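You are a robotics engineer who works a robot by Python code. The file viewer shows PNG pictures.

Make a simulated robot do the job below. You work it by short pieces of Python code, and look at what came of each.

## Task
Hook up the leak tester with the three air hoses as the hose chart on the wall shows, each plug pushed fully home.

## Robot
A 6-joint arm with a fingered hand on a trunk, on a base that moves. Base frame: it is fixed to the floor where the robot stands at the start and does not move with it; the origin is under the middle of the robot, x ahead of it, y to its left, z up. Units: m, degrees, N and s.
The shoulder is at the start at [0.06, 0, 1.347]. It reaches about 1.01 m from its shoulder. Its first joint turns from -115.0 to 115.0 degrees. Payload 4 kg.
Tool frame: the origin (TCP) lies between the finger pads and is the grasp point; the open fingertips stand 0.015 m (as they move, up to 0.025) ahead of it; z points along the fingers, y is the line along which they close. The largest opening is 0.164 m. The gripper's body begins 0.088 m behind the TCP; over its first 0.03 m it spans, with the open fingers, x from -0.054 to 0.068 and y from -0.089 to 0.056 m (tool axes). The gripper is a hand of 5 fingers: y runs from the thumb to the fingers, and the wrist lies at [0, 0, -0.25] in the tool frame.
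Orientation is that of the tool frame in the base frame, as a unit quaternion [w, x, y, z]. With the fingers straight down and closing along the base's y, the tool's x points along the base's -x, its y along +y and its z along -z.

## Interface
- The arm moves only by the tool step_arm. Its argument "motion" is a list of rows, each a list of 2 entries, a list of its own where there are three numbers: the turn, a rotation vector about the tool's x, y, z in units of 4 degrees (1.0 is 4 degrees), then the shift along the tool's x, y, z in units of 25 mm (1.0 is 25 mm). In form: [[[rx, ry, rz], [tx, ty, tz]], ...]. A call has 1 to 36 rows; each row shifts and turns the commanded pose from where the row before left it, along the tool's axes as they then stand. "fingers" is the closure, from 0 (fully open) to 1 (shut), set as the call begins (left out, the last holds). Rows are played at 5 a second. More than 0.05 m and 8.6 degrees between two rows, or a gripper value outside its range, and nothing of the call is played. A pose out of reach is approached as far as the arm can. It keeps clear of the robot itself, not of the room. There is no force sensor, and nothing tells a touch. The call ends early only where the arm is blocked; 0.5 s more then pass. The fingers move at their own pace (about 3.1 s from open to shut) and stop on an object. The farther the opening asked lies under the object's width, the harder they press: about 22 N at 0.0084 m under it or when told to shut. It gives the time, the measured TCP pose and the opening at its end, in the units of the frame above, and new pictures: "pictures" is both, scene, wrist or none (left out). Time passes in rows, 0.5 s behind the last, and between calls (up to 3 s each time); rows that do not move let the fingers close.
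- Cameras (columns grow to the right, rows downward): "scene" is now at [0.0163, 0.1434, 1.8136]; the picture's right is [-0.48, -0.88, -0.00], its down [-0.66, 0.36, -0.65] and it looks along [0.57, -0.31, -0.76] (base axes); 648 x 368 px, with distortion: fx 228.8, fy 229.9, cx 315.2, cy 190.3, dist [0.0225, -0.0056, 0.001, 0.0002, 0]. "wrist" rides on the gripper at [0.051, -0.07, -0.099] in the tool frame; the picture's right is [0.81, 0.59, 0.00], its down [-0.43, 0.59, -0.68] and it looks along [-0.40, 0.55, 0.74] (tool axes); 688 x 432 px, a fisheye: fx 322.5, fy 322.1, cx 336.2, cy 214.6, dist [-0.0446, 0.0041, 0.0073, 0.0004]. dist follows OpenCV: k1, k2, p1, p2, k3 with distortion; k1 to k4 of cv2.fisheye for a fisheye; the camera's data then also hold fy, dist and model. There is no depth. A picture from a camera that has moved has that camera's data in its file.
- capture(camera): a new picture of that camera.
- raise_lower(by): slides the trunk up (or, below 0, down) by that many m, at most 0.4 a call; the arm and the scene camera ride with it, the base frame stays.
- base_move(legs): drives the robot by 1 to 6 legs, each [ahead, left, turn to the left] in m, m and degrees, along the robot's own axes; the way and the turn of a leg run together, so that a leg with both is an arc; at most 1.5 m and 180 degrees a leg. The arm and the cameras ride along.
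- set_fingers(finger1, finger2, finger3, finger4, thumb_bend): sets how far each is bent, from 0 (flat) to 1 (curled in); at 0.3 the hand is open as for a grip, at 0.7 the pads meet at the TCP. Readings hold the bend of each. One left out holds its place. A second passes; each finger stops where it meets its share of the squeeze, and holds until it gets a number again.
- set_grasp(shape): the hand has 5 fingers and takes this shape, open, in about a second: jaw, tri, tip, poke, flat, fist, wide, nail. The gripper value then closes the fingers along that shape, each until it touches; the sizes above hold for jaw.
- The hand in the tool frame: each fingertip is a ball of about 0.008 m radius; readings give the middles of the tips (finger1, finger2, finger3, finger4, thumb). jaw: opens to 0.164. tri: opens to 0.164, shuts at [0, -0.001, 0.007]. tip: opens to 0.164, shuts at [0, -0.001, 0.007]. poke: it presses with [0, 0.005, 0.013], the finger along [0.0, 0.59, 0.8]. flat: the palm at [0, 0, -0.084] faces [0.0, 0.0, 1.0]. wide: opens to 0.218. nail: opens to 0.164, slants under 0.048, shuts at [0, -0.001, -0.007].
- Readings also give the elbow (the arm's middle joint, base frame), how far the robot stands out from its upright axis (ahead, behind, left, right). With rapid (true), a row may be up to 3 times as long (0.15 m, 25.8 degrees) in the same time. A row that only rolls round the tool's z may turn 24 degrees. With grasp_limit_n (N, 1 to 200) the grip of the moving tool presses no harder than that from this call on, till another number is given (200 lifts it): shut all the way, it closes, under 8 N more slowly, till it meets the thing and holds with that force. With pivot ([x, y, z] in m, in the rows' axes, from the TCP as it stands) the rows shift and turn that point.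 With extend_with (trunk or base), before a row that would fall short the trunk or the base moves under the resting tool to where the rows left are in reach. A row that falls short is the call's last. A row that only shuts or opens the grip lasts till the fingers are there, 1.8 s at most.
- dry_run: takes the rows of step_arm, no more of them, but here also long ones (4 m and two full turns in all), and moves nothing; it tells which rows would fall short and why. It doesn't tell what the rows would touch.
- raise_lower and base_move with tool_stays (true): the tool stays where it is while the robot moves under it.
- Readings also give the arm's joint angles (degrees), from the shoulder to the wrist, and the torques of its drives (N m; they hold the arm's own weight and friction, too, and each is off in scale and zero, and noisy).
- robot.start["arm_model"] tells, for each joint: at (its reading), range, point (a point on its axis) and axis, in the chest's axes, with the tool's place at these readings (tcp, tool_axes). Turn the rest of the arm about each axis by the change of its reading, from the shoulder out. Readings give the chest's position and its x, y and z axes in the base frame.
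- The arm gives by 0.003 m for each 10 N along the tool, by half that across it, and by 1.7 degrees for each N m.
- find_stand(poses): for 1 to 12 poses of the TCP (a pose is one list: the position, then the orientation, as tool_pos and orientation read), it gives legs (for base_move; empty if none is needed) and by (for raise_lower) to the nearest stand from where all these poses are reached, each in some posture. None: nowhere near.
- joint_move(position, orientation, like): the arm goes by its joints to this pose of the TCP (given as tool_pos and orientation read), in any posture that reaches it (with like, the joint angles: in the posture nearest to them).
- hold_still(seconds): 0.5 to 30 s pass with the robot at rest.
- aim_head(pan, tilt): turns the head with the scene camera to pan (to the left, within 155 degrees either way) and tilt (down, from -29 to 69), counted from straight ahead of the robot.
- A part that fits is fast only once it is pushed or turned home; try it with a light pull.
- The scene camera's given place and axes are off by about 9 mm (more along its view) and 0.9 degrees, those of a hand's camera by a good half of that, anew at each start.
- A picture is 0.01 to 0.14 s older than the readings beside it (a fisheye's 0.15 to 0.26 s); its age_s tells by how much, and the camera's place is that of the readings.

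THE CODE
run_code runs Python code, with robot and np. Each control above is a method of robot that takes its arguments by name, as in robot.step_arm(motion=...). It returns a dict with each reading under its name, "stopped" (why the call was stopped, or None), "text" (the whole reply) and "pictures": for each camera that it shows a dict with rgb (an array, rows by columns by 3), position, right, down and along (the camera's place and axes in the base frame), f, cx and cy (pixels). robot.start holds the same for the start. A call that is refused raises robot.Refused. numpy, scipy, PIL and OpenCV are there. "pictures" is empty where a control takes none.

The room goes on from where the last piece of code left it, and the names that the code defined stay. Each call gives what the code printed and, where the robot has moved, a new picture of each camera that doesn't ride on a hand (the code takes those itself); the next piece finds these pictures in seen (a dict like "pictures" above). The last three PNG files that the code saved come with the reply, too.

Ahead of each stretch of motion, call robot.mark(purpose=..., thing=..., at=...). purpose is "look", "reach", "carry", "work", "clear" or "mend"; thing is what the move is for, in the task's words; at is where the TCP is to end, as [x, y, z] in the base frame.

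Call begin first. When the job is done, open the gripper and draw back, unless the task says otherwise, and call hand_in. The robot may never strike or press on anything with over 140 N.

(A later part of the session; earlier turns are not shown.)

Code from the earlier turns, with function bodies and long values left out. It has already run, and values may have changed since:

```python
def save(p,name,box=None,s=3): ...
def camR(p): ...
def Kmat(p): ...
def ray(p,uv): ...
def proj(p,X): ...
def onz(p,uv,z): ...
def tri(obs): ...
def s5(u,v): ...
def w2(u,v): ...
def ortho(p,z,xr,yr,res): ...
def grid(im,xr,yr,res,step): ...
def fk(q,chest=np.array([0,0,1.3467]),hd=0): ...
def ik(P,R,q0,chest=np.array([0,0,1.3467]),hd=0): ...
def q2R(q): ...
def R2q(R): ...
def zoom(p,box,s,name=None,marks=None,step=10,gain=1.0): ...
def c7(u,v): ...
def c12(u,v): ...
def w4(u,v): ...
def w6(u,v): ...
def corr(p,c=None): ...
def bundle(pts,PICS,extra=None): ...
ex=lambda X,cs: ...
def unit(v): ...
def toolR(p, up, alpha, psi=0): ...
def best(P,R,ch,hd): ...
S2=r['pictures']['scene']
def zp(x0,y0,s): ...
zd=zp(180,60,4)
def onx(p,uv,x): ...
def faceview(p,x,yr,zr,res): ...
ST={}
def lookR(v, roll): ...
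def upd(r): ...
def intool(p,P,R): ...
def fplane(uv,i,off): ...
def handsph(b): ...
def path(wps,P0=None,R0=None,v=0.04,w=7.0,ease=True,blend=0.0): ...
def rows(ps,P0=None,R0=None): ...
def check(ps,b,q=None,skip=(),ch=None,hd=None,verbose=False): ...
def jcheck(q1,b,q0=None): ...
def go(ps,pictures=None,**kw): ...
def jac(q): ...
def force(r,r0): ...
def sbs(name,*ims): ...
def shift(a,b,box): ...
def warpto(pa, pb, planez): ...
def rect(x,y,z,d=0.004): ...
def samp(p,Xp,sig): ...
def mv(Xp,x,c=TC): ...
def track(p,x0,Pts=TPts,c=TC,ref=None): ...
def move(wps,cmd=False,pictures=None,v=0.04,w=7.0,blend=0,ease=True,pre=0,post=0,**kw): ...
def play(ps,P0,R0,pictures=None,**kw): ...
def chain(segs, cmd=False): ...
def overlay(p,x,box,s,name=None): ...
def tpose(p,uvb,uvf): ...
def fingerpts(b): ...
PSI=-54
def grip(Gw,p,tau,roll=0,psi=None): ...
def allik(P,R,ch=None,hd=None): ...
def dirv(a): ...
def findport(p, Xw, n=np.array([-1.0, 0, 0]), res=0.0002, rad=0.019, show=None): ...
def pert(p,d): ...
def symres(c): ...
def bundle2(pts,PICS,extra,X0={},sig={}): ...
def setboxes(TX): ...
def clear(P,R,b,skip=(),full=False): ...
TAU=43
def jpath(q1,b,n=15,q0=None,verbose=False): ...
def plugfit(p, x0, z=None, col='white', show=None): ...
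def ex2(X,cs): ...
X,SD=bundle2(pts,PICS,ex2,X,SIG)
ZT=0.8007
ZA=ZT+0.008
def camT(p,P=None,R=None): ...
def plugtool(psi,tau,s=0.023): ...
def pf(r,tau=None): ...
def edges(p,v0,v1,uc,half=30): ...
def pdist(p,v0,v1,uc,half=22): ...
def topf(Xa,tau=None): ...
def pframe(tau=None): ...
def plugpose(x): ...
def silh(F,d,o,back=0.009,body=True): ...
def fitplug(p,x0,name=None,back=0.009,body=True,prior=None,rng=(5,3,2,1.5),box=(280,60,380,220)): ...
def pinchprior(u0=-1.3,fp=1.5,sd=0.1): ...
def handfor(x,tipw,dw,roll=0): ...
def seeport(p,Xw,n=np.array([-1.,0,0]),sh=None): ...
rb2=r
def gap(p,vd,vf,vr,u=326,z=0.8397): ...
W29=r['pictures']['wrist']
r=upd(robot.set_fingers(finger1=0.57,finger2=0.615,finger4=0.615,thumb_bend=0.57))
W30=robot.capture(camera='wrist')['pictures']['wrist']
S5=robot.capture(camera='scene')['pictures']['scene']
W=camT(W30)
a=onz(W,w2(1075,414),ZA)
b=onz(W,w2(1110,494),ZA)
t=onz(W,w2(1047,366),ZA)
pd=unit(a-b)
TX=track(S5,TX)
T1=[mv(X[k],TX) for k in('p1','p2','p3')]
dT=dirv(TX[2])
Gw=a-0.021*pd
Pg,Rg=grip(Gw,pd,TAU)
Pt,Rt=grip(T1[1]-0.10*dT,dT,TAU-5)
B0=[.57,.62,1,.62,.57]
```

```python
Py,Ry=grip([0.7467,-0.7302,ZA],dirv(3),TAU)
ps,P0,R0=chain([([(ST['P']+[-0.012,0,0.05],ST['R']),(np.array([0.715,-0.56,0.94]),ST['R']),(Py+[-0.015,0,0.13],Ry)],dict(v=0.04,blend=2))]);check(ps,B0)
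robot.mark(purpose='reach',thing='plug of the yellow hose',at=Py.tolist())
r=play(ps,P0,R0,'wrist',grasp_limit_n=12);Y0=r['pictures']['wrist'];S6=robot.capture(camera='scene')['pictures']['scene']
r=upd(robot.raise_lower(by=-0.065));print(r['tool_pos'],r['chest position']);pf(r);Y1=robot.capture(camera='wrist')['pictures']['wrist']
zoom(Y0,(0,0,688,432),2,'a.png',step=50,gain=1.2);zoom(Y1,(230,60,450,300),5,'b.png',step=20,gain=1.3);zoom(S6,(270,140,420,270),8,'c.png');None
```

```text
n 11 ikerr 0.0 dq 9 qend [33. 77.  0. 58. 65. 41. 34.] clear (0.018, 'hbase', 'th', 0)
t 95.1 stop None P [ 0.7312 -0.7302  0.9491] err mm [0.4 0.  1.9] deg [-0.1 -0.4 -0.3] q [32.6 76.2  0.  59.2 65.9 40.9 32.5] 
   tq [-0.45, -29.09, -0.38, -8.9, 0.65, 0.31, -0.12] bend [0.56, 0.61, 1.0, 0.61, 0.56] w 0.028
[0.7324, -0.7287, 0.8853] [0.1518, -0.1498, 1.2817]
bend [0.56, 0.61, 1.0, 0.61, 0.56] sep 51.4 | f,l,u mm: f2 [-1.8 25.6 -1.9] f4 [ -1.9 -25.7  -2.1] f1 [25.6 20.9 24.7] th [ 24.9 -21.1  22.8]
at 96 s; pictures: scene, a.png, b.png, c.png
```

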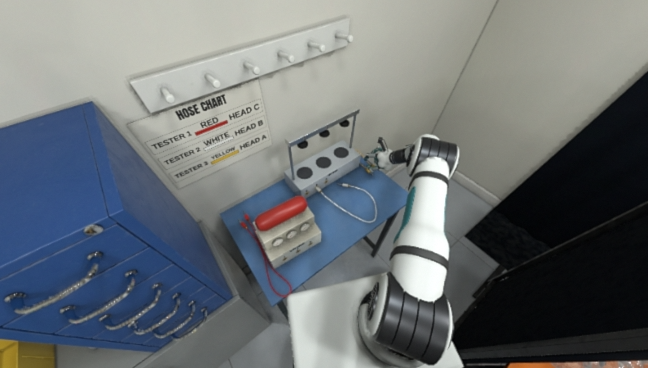

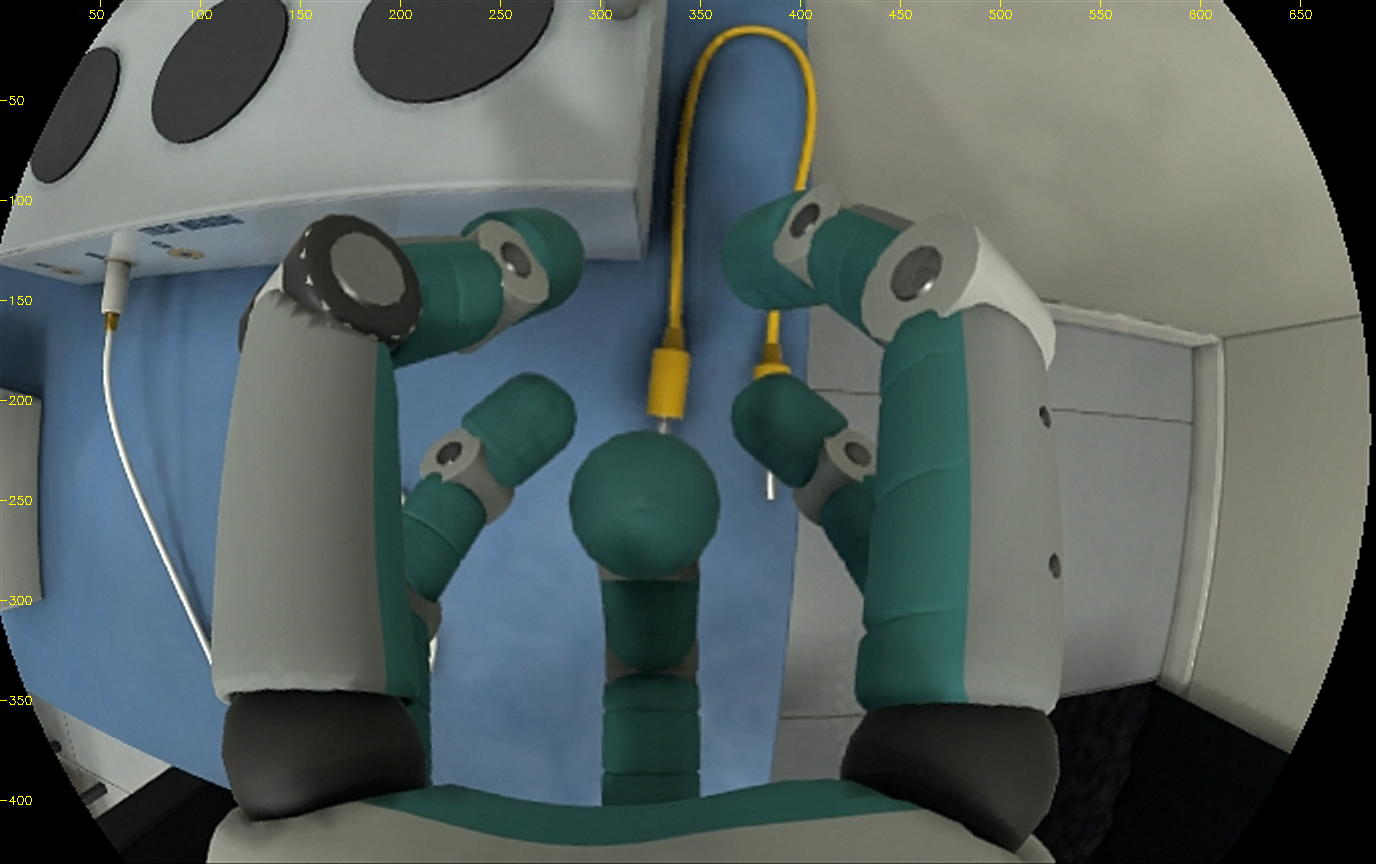

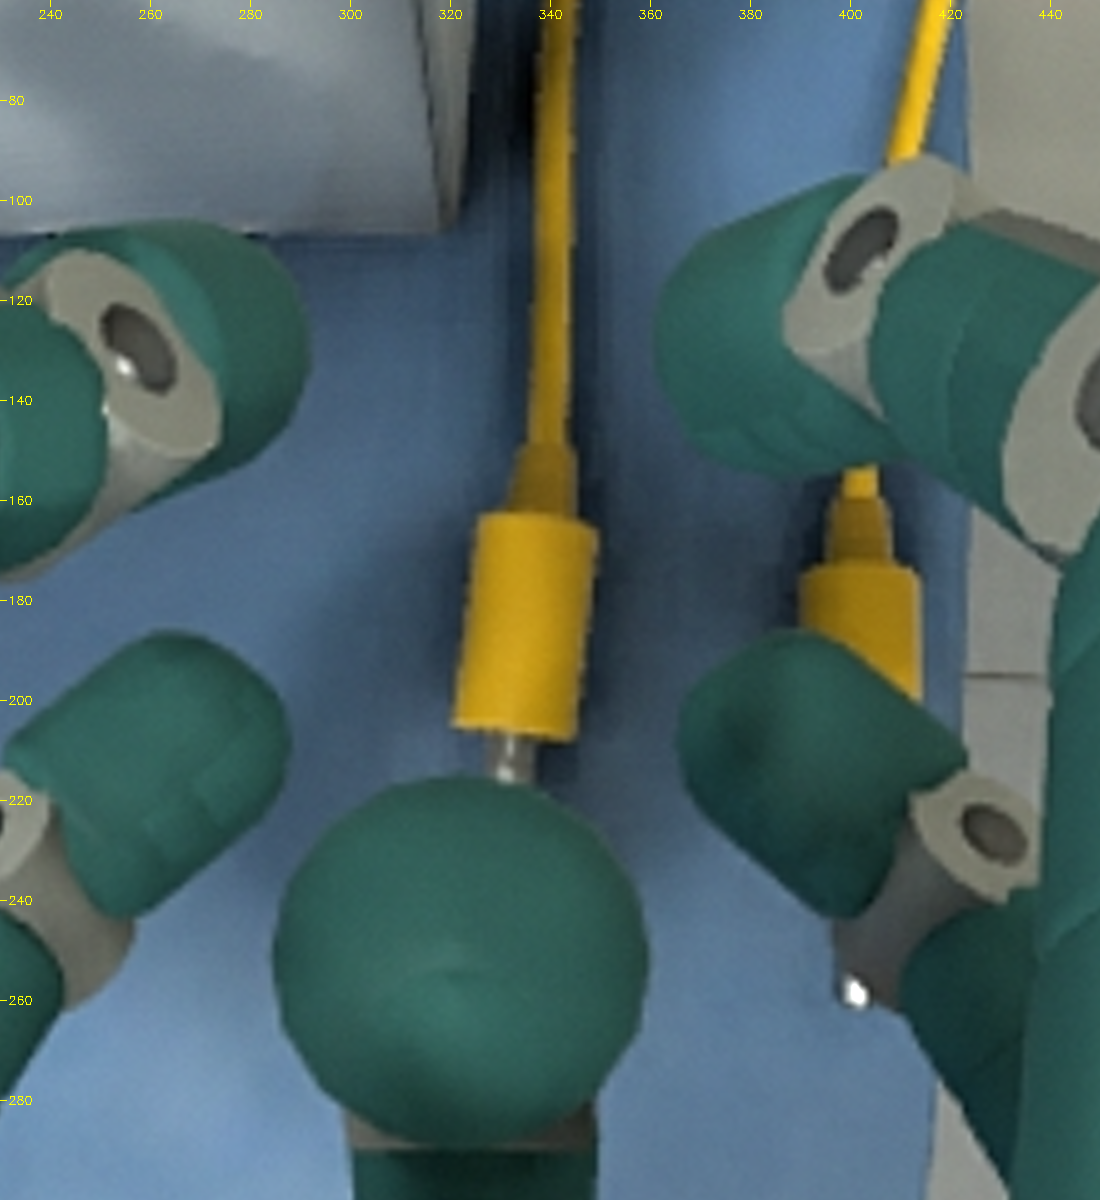

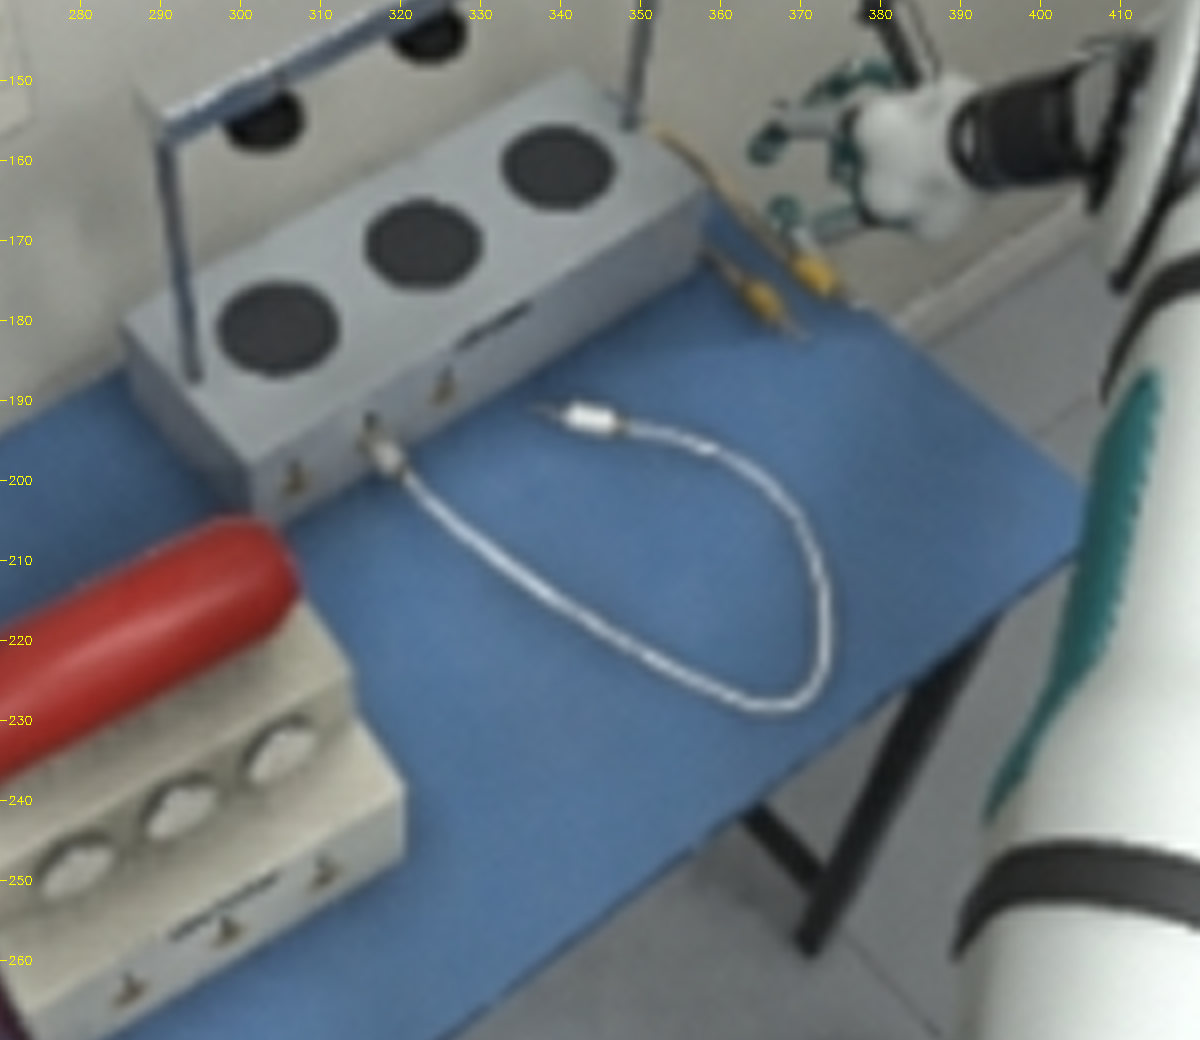

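```python
def plen(P): P=np.array(P);return round(np.linalg.norm(np.diff(P,axis=0),axis=1).sum(),3)
yl=[onz(corr(Y0),w2(*u),ZT+.003) for u in[(675,328),(678,260),(680,180),(686,120),(698,70),(720,38),(752,29),(785,40),(804,70),(812,110),(806,170),(790,240),(773,310),(772,345)]]
print('yellow',plen(yl),np.array(yl)[[0,6,9,-1]])
z8=zp(270,140,8)
wl=[onz(corr(S6),z8(*u),z) for u,z in[((410,480),.839),((450,520),.835),((510,570),.82),((580,620),.806),((660,665),.804),((730,698),.804),((775,708),.804),((812,690),.804),((826,640),.804),((818,570),.804),((790,510),.804),((750,470),.804),((700,443),.804),((630,427),.807)]]
print('white',plen(wl));print(np.array(wl))
rl=[onz(corr(S2),zd(*u),ZT+.003) for u in[(305,670),(400,703),(480,735),(540,760),(570,788),(573,812),(550,826),(510,820),(460,790),(400,748),(340,718),(287,699)]]
print('red',plen(rl))
```

```text
yellow 0.363 [[ 0.7708 -0.7336  0.8037]
 [ 0.9347 -0.7651  0.8037]
 [ 0.8864 -0.795   0.8037]
 [ 0.7658 -0.7767  0.8037]]
white 0.556
[[ 0.7604 -0.4239  0.839 ]
 [ 0.723  -0.4268  0.835 ]
 [ 0.6783 -0.4398  0.82  ]
 [ 0.6299 -0.4572  0.806 ]
 [ 0.5769 -0.4762  0.804 ]
 [ 0.5345 -0.4945  0.804 ]
 [ 0.5131 -0.5113  0.804 ]
 [ 0.5082 -0.5378  0.804 ]
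 [ 0.5273 -0.5697  0.804 ]
 [ 0.5661 -0.6024  0.804 ]
 [ 0.6093 -0.6211  0.804 ]
 [ 0.6479 -0.6228  0.804 ]
 [ 0.6841 -0.6119  0.804 ]
 [ 0.7211 -0.5819  0.807 ]]
red 0.767
at 96 s; pictures: none, as the robot has not moved
```

```python
for dz in(0,0.065,0.16):
  for roll in(15,25,35):
    print(dz,roll,[allik(*grip(T1[2]-d*dT,dT,TAU-4,roll),ch=ST['ch']+[0,0,dz]) for d in(0.085,0.033)],clear(*grip(T1[2]-0.033*dT,dT,TAU,roll),[.64,.68,1,.68,.64],full=True))
for G,ph in[([0.60,-0.55,ZA],60),([0.60,-0.55,ZA],75),([0.62,-0.54,ZA],60),([0.53,-0.42,ZA],75),([0.55,-0.70,ZA],75),([0.55,-0.68,ZA],60)]:
    print(G,ph,'lay',allik(*grip(G,dirv(ph-180),TAU)),clear(*grip(G,dirv(ph-180),TAU),B0,skip=('table',)),'\n     regrasp',allik(*grip(G,dirv(ph),TAU)))
```

```text
0 15 [[], [array([ -1.,  61.,   0., 144., 154.,  63., -29.]), array([ -1.,  61.,   0., 144., -26., -63., 151.])]] {'table': (0.0281, 'f2'), 'tlow': (0.0085, 'th')}
0 25 [[array([ 16.,  66.,   0., 145., 136.,  64., -30.]), array([ 16.,  66.,   0., 145., -44., -64., 150.])], [array([  8.,  63.,   0., 141., 139.,  61., -21.]), array([  8.,  63.,   0., 141., -41., -61., 159.])]] {'table': (0.0261, 'f2'), 'tlow': (0.0085, 'f1')}
0 35 [[array([ 24.,  68.,   0., 141., 120.,  61., -20.]), array([ 24.,  68.,   0., 141., -60., -61., 160.])], [array([ 15.,  65.,   0., 137., 124.,  61., -11.]), array([ 15.,  65.,   0., 137., -56., -61., 169.])]] {'table': (0.0232, 'f2'), 'tlow': (0.0085, 'th')}
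0.065 15 [[array([  5.,  78.,   0., 138., 152.,  71., -37.]), array([  5.,  78.,   0., 138., -28., -71., 143.])], [array([ -1.,  73.,   0., 134., 155.,  65., -30.]), array([ -1.,  73.,   0., 134., -25., -66., 150.])]] {'table': (0.0281, 'f2'), 'tlow': (0.0085, 'th')}
0.065 25 [[array([ 16.,  78.,   0., 135., 136.,  66., -32.]), array([ 16.,  78.,   0., 135., -44., -66., 148.])], [array([  8.,  75.,   0., 131., 140.,  63., -23.]), array([  8.,  75.,   0., 131., -40., -63., 157.])]] {'table': (0.0261, 'f2'), 'tlow': (0.0085, 'f1')}
0.065 35 [[array([ 24.,  79.,   0., 131., 121.,  62., -22.]), array([ 24.,  79.,   0., 131., -59., -62., 158.])], [array([ 15.,  77.,   0., 127., 125.,  62., -13.]), array([ 15.,  77.,   0., 127., -55., -62., 167.])]] {'table': (0.0232, 'f2'), 'tlow': (0.0085, 'th')}
0.16 15 [[array([  5.,  93.,   0., 123., 152.,  71., -37.]), array([  5.,  93.,   0., 123., -28., -71., 143.])], [array([ -1.,  89.,   0., 119., 155.,  66., -31.]), array([ -1.,  89.,   0., 119., -25., -66., 149.])]] {'table': (0.0281, 'f2'), 'tlow': (0.0085, 'th')}
0.16 25 [[array([ 16.,  93.,   0., 120., 136.,  66., -31.]), array([ 16.,  93.,   0., 120., -44., -66., 149.])], [array([  8.,  90.,   0., 116., 140.,  63., -23.]), array([  8.,  90.,   0., 116., -40., -63., 157.])]] {'table': (0.0261, 'f2'), 'tlow': (0.0085, 'f1')}
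0.16 35 [[array([ 24.,  94.,   0., 115., 121.,  62., -21.]), array([ 24.,  94.,   0., 115., -59., -62., 159.])], [array([ 15.,  92.,   0., 112., 125.,  62., -13.]), array([ 15.,  92.,   0., 112., -55., -62., 167.])]] {'table': (0.0232, 'f2'), 'tlow': (0.0085, 'th')}
[0.6, -0.55, 0.8087] 60 lay [array([  0.,  71.,   0.,  88., 115., -49., 115.]), array([  0.,  71.,   0.,  88., -65.,  49., -65.])] (0.0773, 'tup', 'wrist') 
     regrasp [array([34., 78.,  0., 69., 41., 65., -4.])]
[0.6, -0.55, 0.8087] 75 lay [array([  0.,  68.,   0.,  97.,  96., -42., 121.]), array([  0.,  68.,   0.,  97., -84.,  42., -59.])] (0.0655, 'tup', 'wrist') 
     regrasp [array([32., 83.,  0., 57., 32., 75., -6.])]
[0.62, -0.54, 0.8087] 60 lay [array([ -2.,  72.,   0.,  84., 118., -50., 113.]), array([ -2.,  72.,   0.,  85., -62.,  50., -67.])] (0.066, 'tup', 'wrist') 
     regrasp [array([32., 78.,  0., 68., 42., 64., -3.])]
[0.53, -0.42, 0.8087] 75 lay [array([-13.,  64.,   0., 116.,  94., -43., 143.]), array([-13.,  64.,   0., 116., -86.,  43., -37.])] (-0.005, 'tup', 'wrist') 
     regrasp [array([ 31.,  68.,   0.,  95.,  39.,  55., -20.]), array([  31.,   68.,    0.,   95., -141.,  -55.,  160.])]
[0.55, -0.7, 0.8087] 75 lay [array([ 18.,  71.,   0.,  88.,  87., -37., 112.]), array([ 18.,  71.,   0.,  88., -93.,  37., -68.])] (0.1757, 'hbase', 'palm') 
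     regrasp []
[0.55, -0.68, 0.8087] 60 lay [array([ 15.,  73.,   0.,  81., 108., -45., 107.]), array([ 15.,  73.,   0.,  81., -72.,  45., -73.])] (0.1492, 'hbase', 'wrist') 
     regrasp []
at 96 s; pictures: none, as the robot has not moved
```

```python
W=camT(Y1);a=onz(W,(337.7,164.3),ZA);b=onz(W,(332.8,206.5),ZA);pd=unit(a-b);Gw=(a+b)/2;print(a,b,np.linalg.norm(a-b),np.degrees(np.arctan2(pd[1],pd[0])))
Pg,Rg=grip(Gw,pd,TAU)
robot.mark(purpose='reach',thing='plug of the yellow hose',at=Pg.tolist())
upd(robot.set_fingers(finger1=0.6,finger2=0.64,finger4=0.64,thumb_bend=0.6))
r=move([(Pg+[0,0,0.018],Rg)],v=0.016,w=3,pictures='wrist');pf(r);Y2=r['pictures']['wrist']
zoom(Y2,(250,100,410,240),6,'a.png',step=10,gain=1.3,marks=proj(camT(Y2),np.array([a,b,Gw])));None
```

```text
[ 0.762  -0.7332  0.8087] [ 0.734  -0.7314  0.8087] 0.028128453166437188 -3.6349103445704136
t 98.8 stop None P [ 0.7471 -0.7325  0.836 ] err mm [ 0.  -0.2  0.8] deg [0.1 0.4 0.5] q [30.6 83.1  0.  53.2 68.9 35.4 35.5] 
   tq [-0.05, -29.83, -0.25, -8.76, 0.56, 0.26, -0.16] bend [0.6, 0.64, 1.0, 0.64, 0.61] w 0.0186
bend [0.6, 0.64, 1.0, 0.64, 0.61] sep 38.7 | f,l,u mm: f2 [-0.1 19.4 -0.4] f4 [ -1.1 -19.3  -0.9] f1 [20.3 16.1 19.6] th [ 20.3 -16.6  18.2]
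at 99 s; pictures: scene, a.png
```

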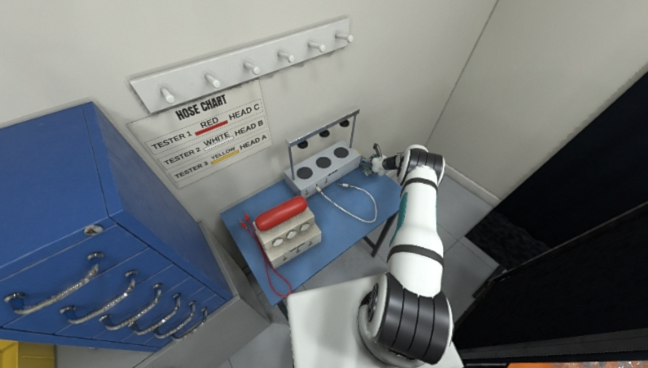

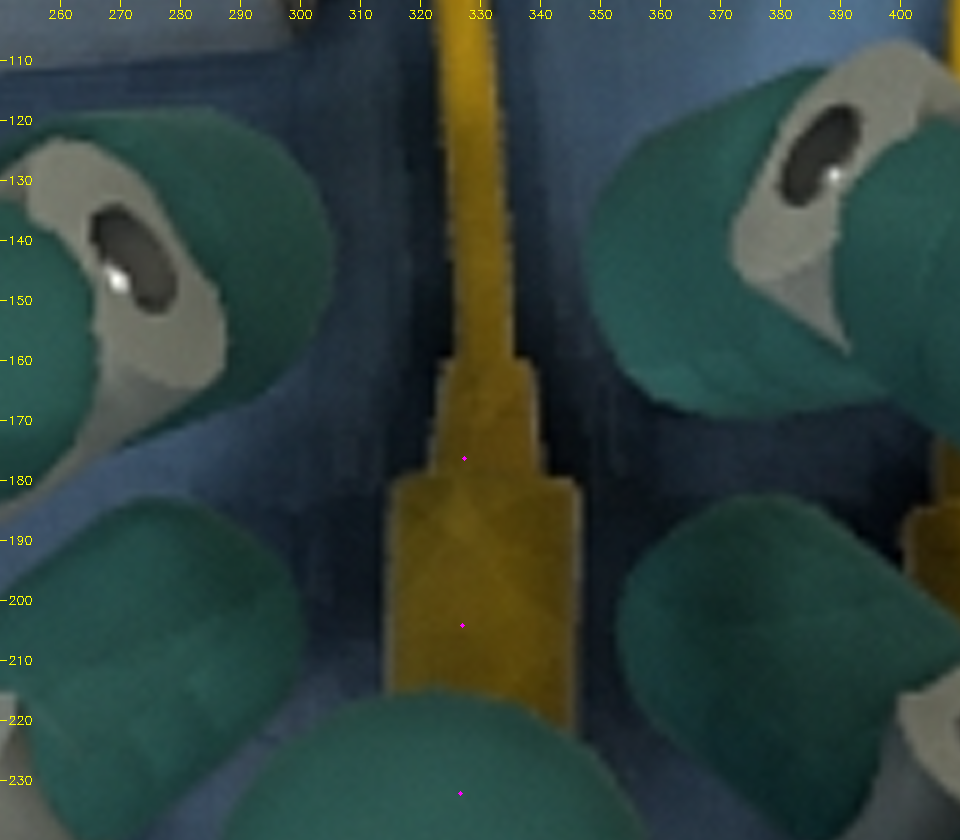

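```python
W=camT(Y2);a=onz(W,(330.9,180),ZA);b=onz(W,(330.2,215),ZA);pd=unit(a-b);pd=unit(pd+ST['R']@plugtool(PSI,TAU)[1]*[1,1,0]);Gw=a-0.014*pd+[0,0,0.0006]
Pg,Rg=grip(Gw,pd,TAU)
r=move([(Pg+[0,0,0.008],Rg),(Pg,Rg)],v=0.007,pictures='wrist');pf(r);Ya=r['pictures']['wrist']
r=upd(robot.set_fingers(finger2=0.684,finger4=0.684));pf(r);print(r['tool_pos'],r['joint torques']);Yb=robot.capture(camera='wrist')['pictures']['wrist']
sbs('a.png',zoom(Ya,(270,120,390,240),6,step=10,gain=1.5),zoom(Yb,(270,120,390,240),6,step=10,gain=1.5))
```

```text
t 100.0 stop None P [ 0.7447 -0.7345  0.8182] err mm [-0.5 -0.5  0.4] deg [-0.2 -0.2 -0.1] q [30.9 85.7  0.  50.9 70.3 35.1 34.2] 
   tq [0.31, -28.36, -0.27, -7.67, 0.5, 0.17, -0.24] bend [0.6, 0.64, 1.0, 0.64, 0.61] w 0.0186
bend [0.6, 0.64, 1.0, 0.64, 0.61] sep 38.4 | f,l,u mm: f2 [-1.4 19.1 -0.1] f4 [  0.1 -19.3   1.2] f1 [20.3 16.1 19.6] th [ 20.3 -16.6  18.2]
bend [0.6, 0.66, 1.0, 0.66, 0.61] sep 29.9 | f,l,u mm: f2 [ 0.2 14.2  0.5] f4 [ -0.9 -15.7   0.4] f1 [20.3 16.1 19.6] th [ 20.3 -16.6  18.2]
[0.7444, -0.7343, 0.8181] [-0.23, -27.26, -0.32, -7.5, 0.3, 0.22, -0.18]
at 101 s; pictures: scene, a.png
```

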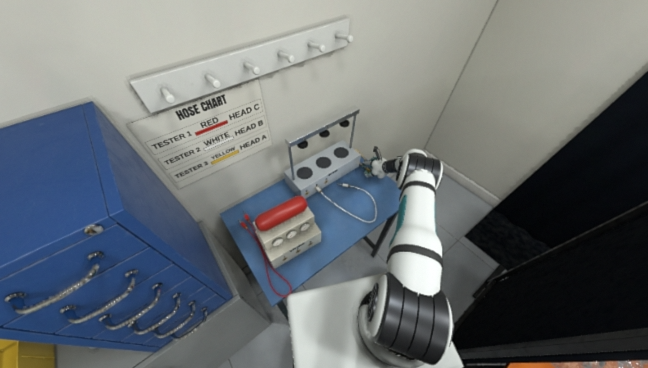

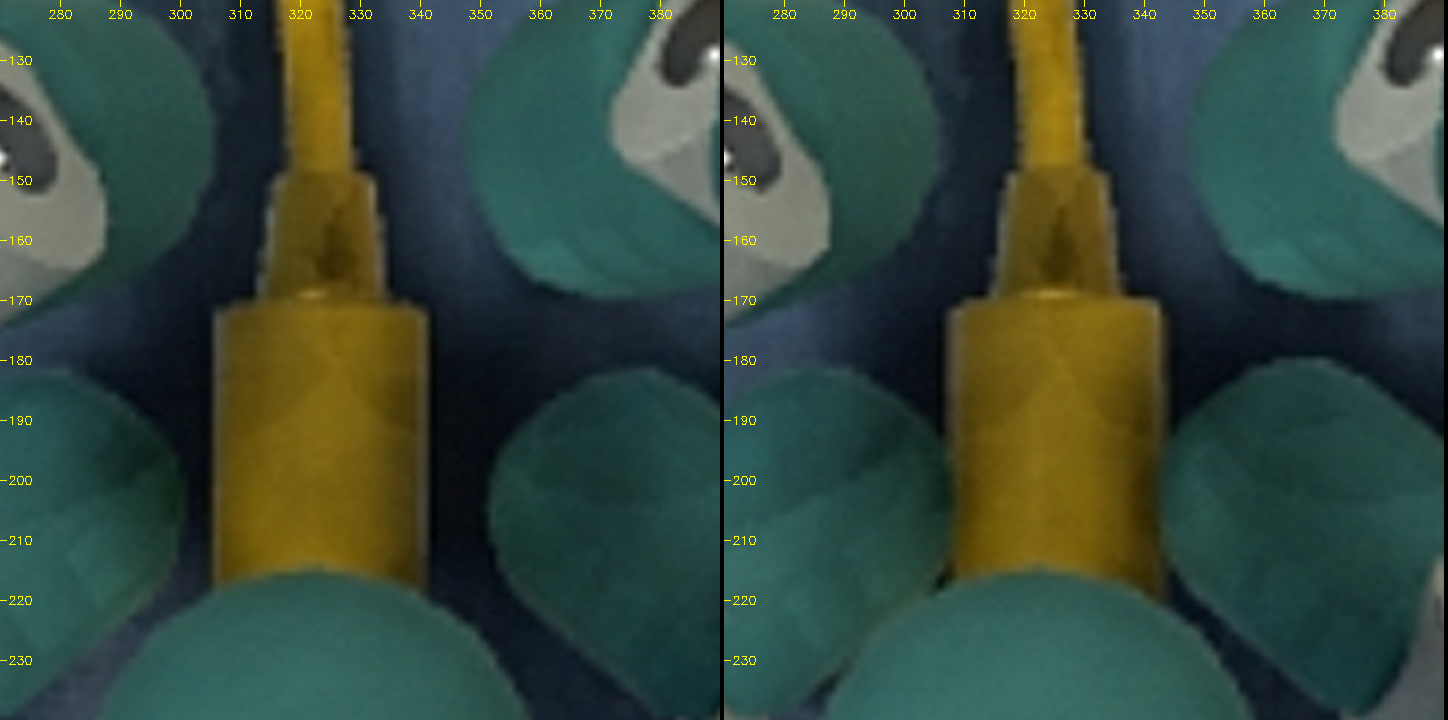

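```python
robot.mark(purpose='carry',thing='plug of the yellow hose (swing it round to point away from me)',at=[0.60,-0.55,0.818])
ps,P0,R0=chain([([(ST['Pc']+[0,0,0.003],ST['Rc'])],dict(v=0.0012,ease=False)),([(ST['Pc']+[-0.004,0,0.028],ST['Rc'])],dict(v=0.008))],cmd=True)
r=play(ps,P0,R0,'wrist');pf(r);Yc=r['pictures']['wrist']
zoom(Yc,(230,60,450,250),5,'a.png',step=20,gain=1.4);None
```

```text
t 103.0 stop None P [ 0.7409 -0.7339  0.844 ] err mm [-0.3  0.1 -1.8] deg [-0.1 -0.1 -0.2] q [31.1 80.8  0.  56.6 71.1 35.  33. ] 
   tq [-0.12, -29.44, -0.22, -8.94, 0.48, 0.47, -0.11] bend [0.6, 0.66, 1.0, 0.65, 0.61] w 0.0186
bend [0.6, 0.66, 1.0, 0.65, 0.61] sep 28.8 | f,l,u mm: f2 [-0.8 13.1 -3.3] f4 [ -1.  -15.7  -2.4] f1 [20.3 16.1 19.6] th [ 20.3 -16.6  18.2]
at 103 s; pictures: scene, a.png
```

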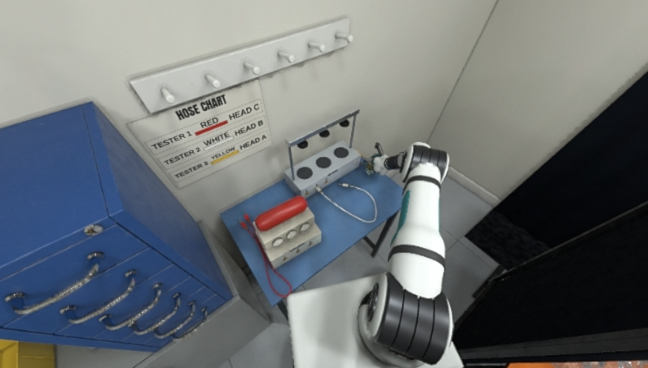

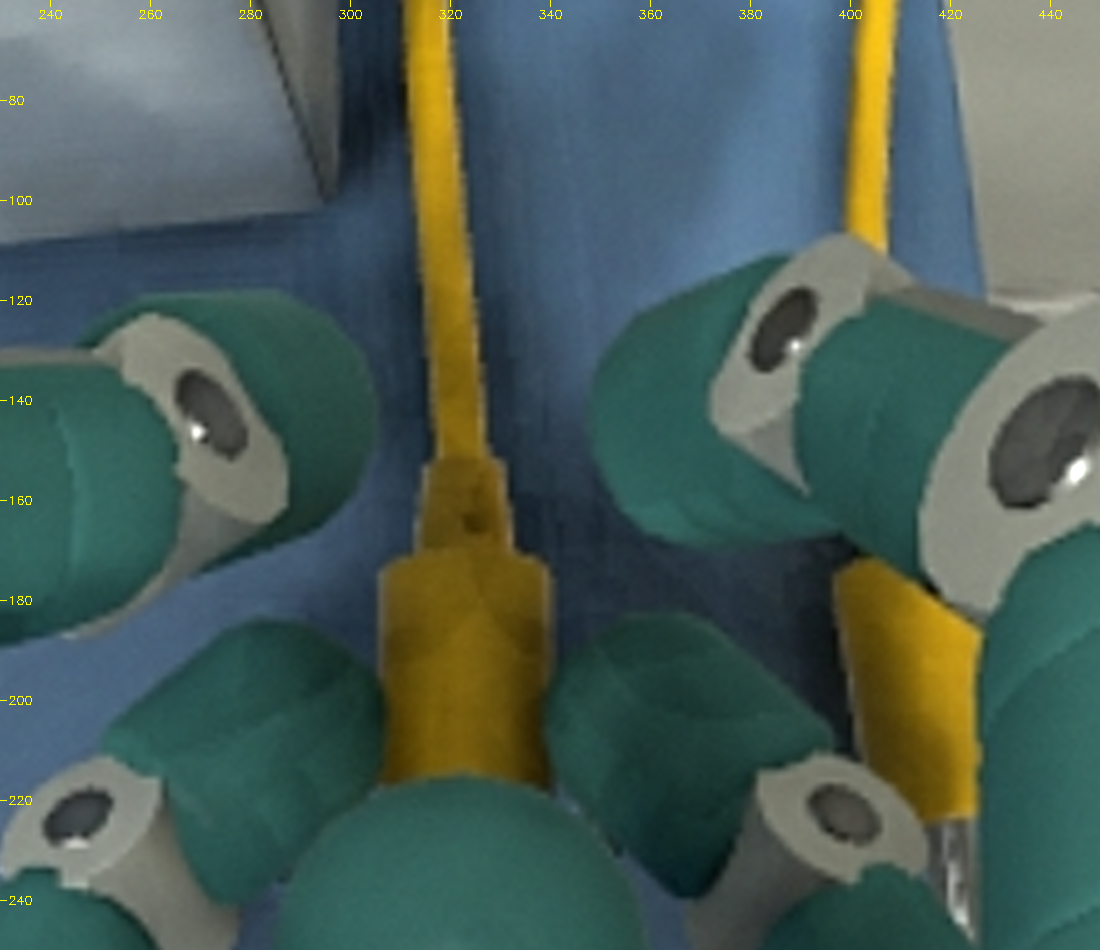

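```python
wp=[grip(G,dirv(y),TAU) for G,y in[([0.675,-0.712,0.855],-18),([0.615,-0.665,0.865],-52),([0.592,-0.605,0.86],-90),([0.600,-0.55,0.835],-122)]]
ps,P0,R0=chain([(wp,dict(v=0.022,w=7,blend=2))]);check(ps,[.6,.66,1,.66,.6])
robot.mark(purpose='carry',thing='plug of the yellow hose (swing it round to point away from me)',at=wp[-1][0].tolist())
r=play(ps,P0,R0,'both');pf(r);Yd=r['pictures']['wrist']
zoom(Yd,(0,0,688,432),2,'a.png',step=50,gain=1.3);zoom(r['pictures']['scene'],(280,140,430,270),8,'b.png');None
```

```text
n 20 ikerr 91.8 dq 101 qend [  0.  67.   0.  89. 118. -50. 113.] clear (0.0259, 'table', 'f2', 19)
t 105.1 stop None P [ 0.6299 -0.6766  0.8719] err mm [  29.4 -127.4   28.4] deg [-0.  -0.2 79.4] q [ 27.2  59.6   0.  102.  163.7  25.2 -28.1] 
   tq [-0.38, -24.31, -0.35, -5.55, 0.1, 0.86, -0.19] bend [0.6, 0.66, 1.0, 0.65, 0.61] w 0.0186
bend [0.6, 0.66, 1.0, 0.65, 0.61] sep 29.1 | f,l,u mm: f2 [-0.8 13.1 -3.3] f4 [ -0.5 -16.1  -2.2] f1 [20.3 16.1 19.6] th [ 20.3 -16.6  18.2]
at 105 s; pictures: scene, a.png, b.png
```

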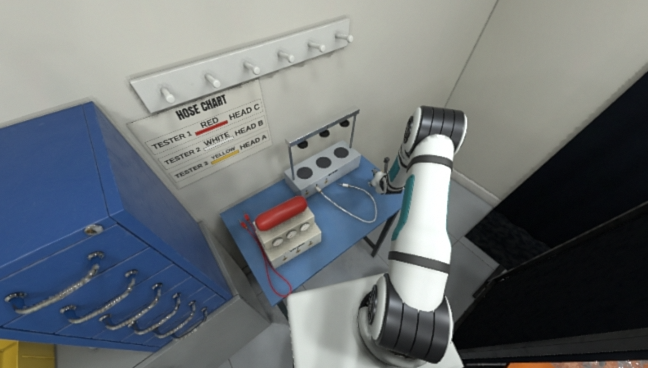

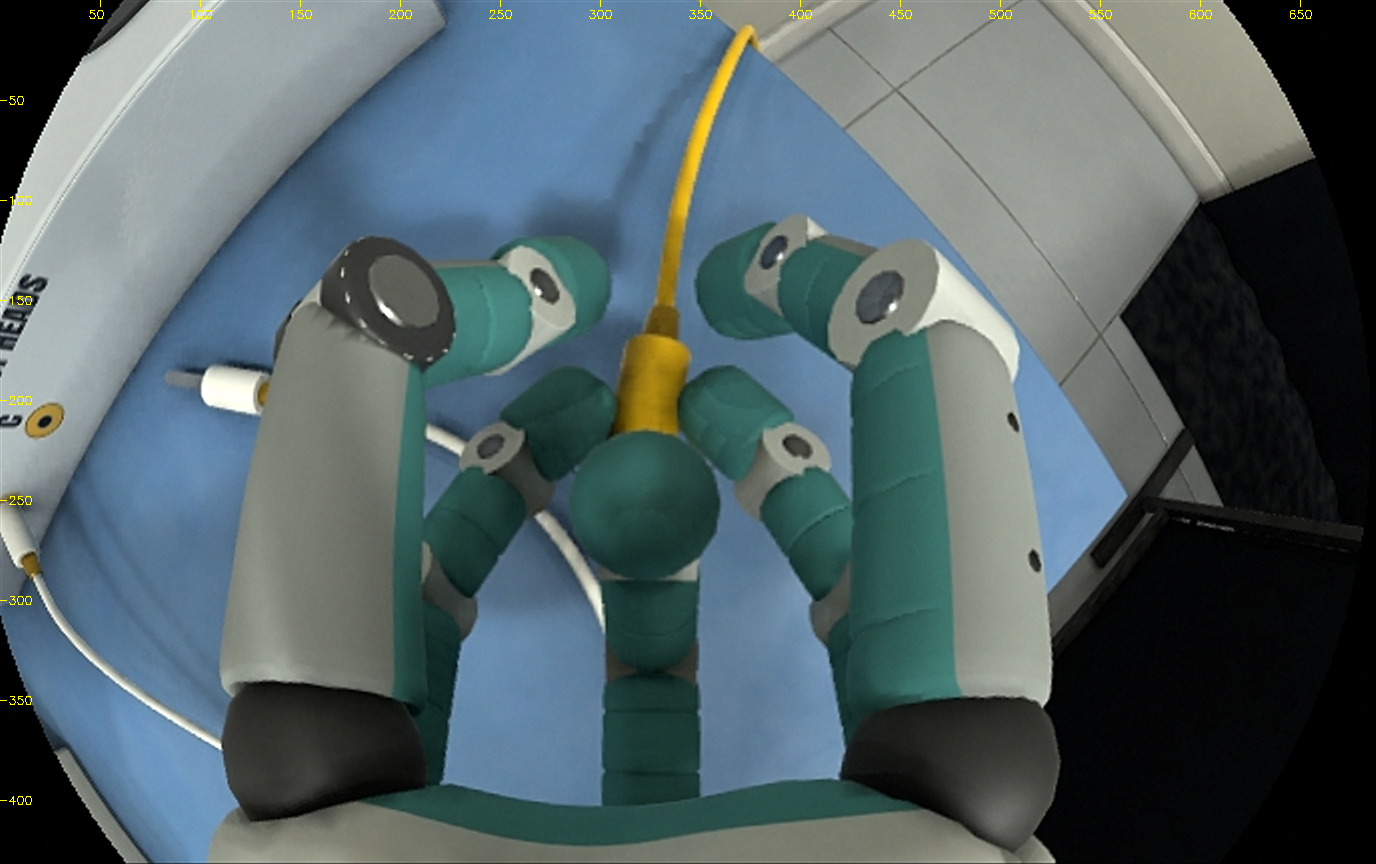

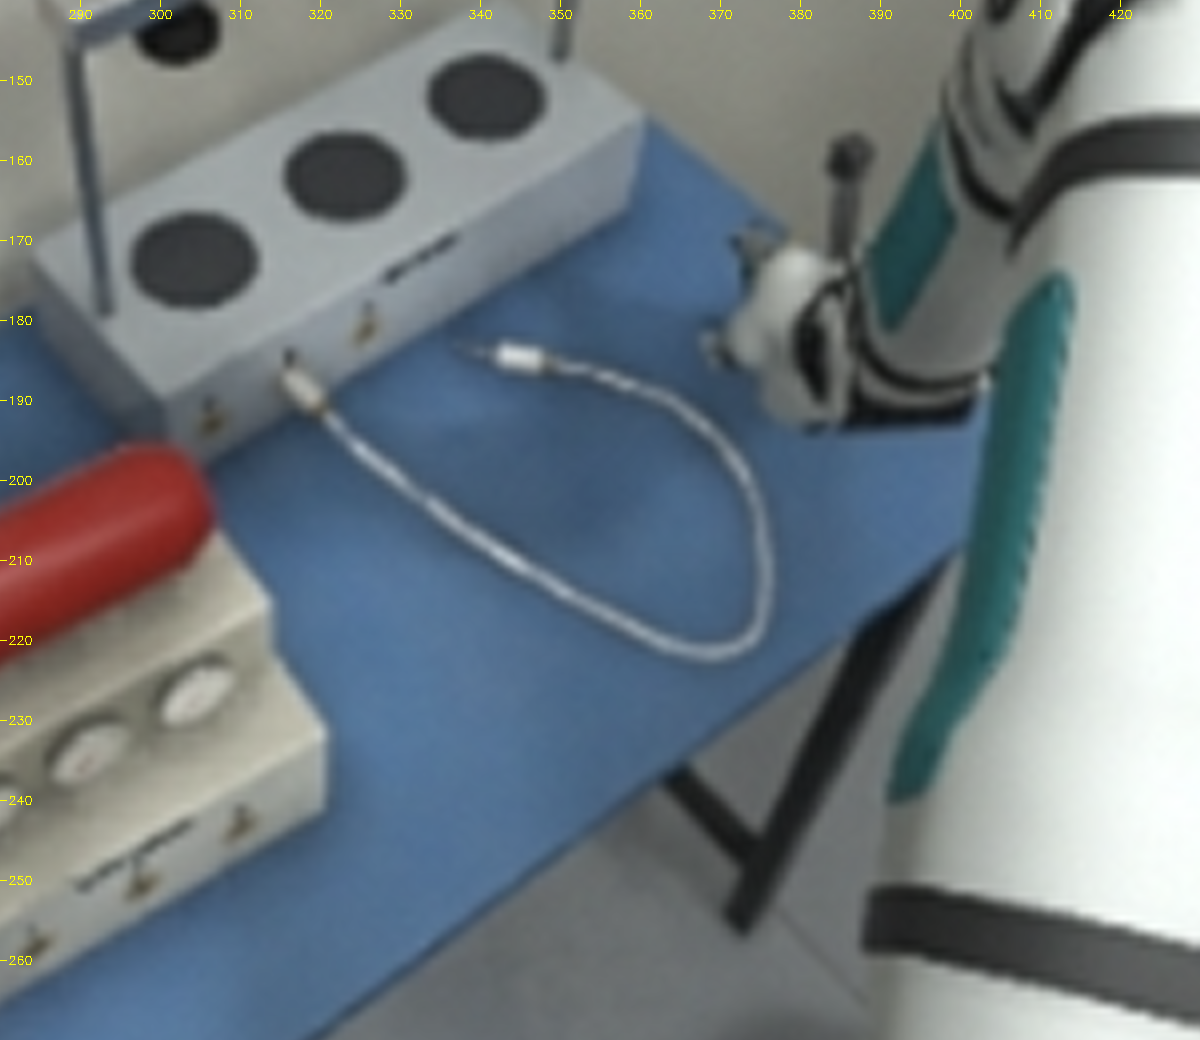

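```python
import inspect
a=robot.capture(camera='scene'); b=robot.capture(camera='wrist')
print(a['text'][:1500])
ps_=a['pictures']['scene']; pw_=b['pictures']['wrist']
from PIL import Image
Image.fromarray(ps_['rgb']).resize((1296,736),Image.LANCZOS).save('s.png')
Image.fromarray(pw_['rgb']).resize((1376,864),Image.LANCZOS).save('w.png')
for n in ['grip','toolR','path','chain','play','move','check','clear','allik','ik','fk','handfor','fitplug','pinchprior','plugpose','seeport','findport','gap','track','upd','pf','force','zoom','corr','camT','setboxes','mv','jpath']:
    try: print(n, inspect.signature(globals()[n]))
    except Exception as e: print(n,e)
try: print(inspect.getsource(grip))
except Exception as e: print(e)
```

```text
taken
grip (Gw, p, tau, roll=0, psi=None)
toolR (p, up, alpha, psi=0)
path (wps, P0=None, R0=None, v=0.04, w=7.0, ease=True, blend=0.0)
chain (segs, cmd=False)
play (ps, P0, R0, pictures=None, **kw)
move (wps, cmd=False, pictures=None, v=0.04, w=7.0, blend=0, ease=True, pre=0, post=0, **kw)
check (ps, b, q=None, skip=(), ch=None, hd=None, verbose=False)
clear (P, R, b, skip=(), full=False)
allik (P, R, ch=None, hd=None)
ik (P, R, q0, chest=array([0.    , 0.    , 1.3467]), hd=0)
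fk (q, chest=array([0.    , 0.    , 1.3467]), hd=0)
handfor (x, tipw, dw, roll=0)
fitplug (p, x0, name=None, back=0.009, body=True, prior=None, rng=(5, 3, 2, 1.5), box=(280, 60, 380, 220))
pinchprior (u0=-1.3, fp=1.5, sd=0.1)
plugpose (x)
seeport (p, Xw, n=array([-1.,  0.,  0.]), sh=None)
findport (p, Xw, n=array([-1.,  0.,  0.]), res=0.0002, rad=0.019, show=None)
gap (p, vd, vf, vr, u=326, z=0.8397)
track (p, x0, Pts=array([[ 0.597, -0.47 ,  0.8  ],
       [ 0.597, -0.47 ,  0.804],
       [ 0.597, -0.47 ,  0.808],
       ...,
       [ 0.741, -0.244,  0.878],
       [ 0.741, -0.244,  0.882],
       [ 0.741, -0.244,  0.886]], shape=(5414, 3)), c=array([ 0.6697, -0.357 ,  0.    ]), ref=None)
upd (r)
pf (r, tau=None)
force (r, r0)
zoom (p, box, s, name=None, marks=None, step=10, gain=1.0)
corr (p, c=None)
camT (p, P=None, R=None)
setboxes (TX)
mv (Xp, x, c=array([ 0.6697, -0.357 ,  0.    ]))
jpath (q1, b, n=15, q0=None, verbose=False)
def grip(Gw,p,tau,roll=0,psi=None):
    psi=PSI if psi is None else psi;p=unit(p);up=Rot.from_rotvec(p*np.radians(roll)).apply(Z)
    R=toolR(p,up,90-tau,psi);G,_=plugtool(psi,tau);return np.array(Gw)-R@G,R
at 109 s; pictures: s.png, w.png
```

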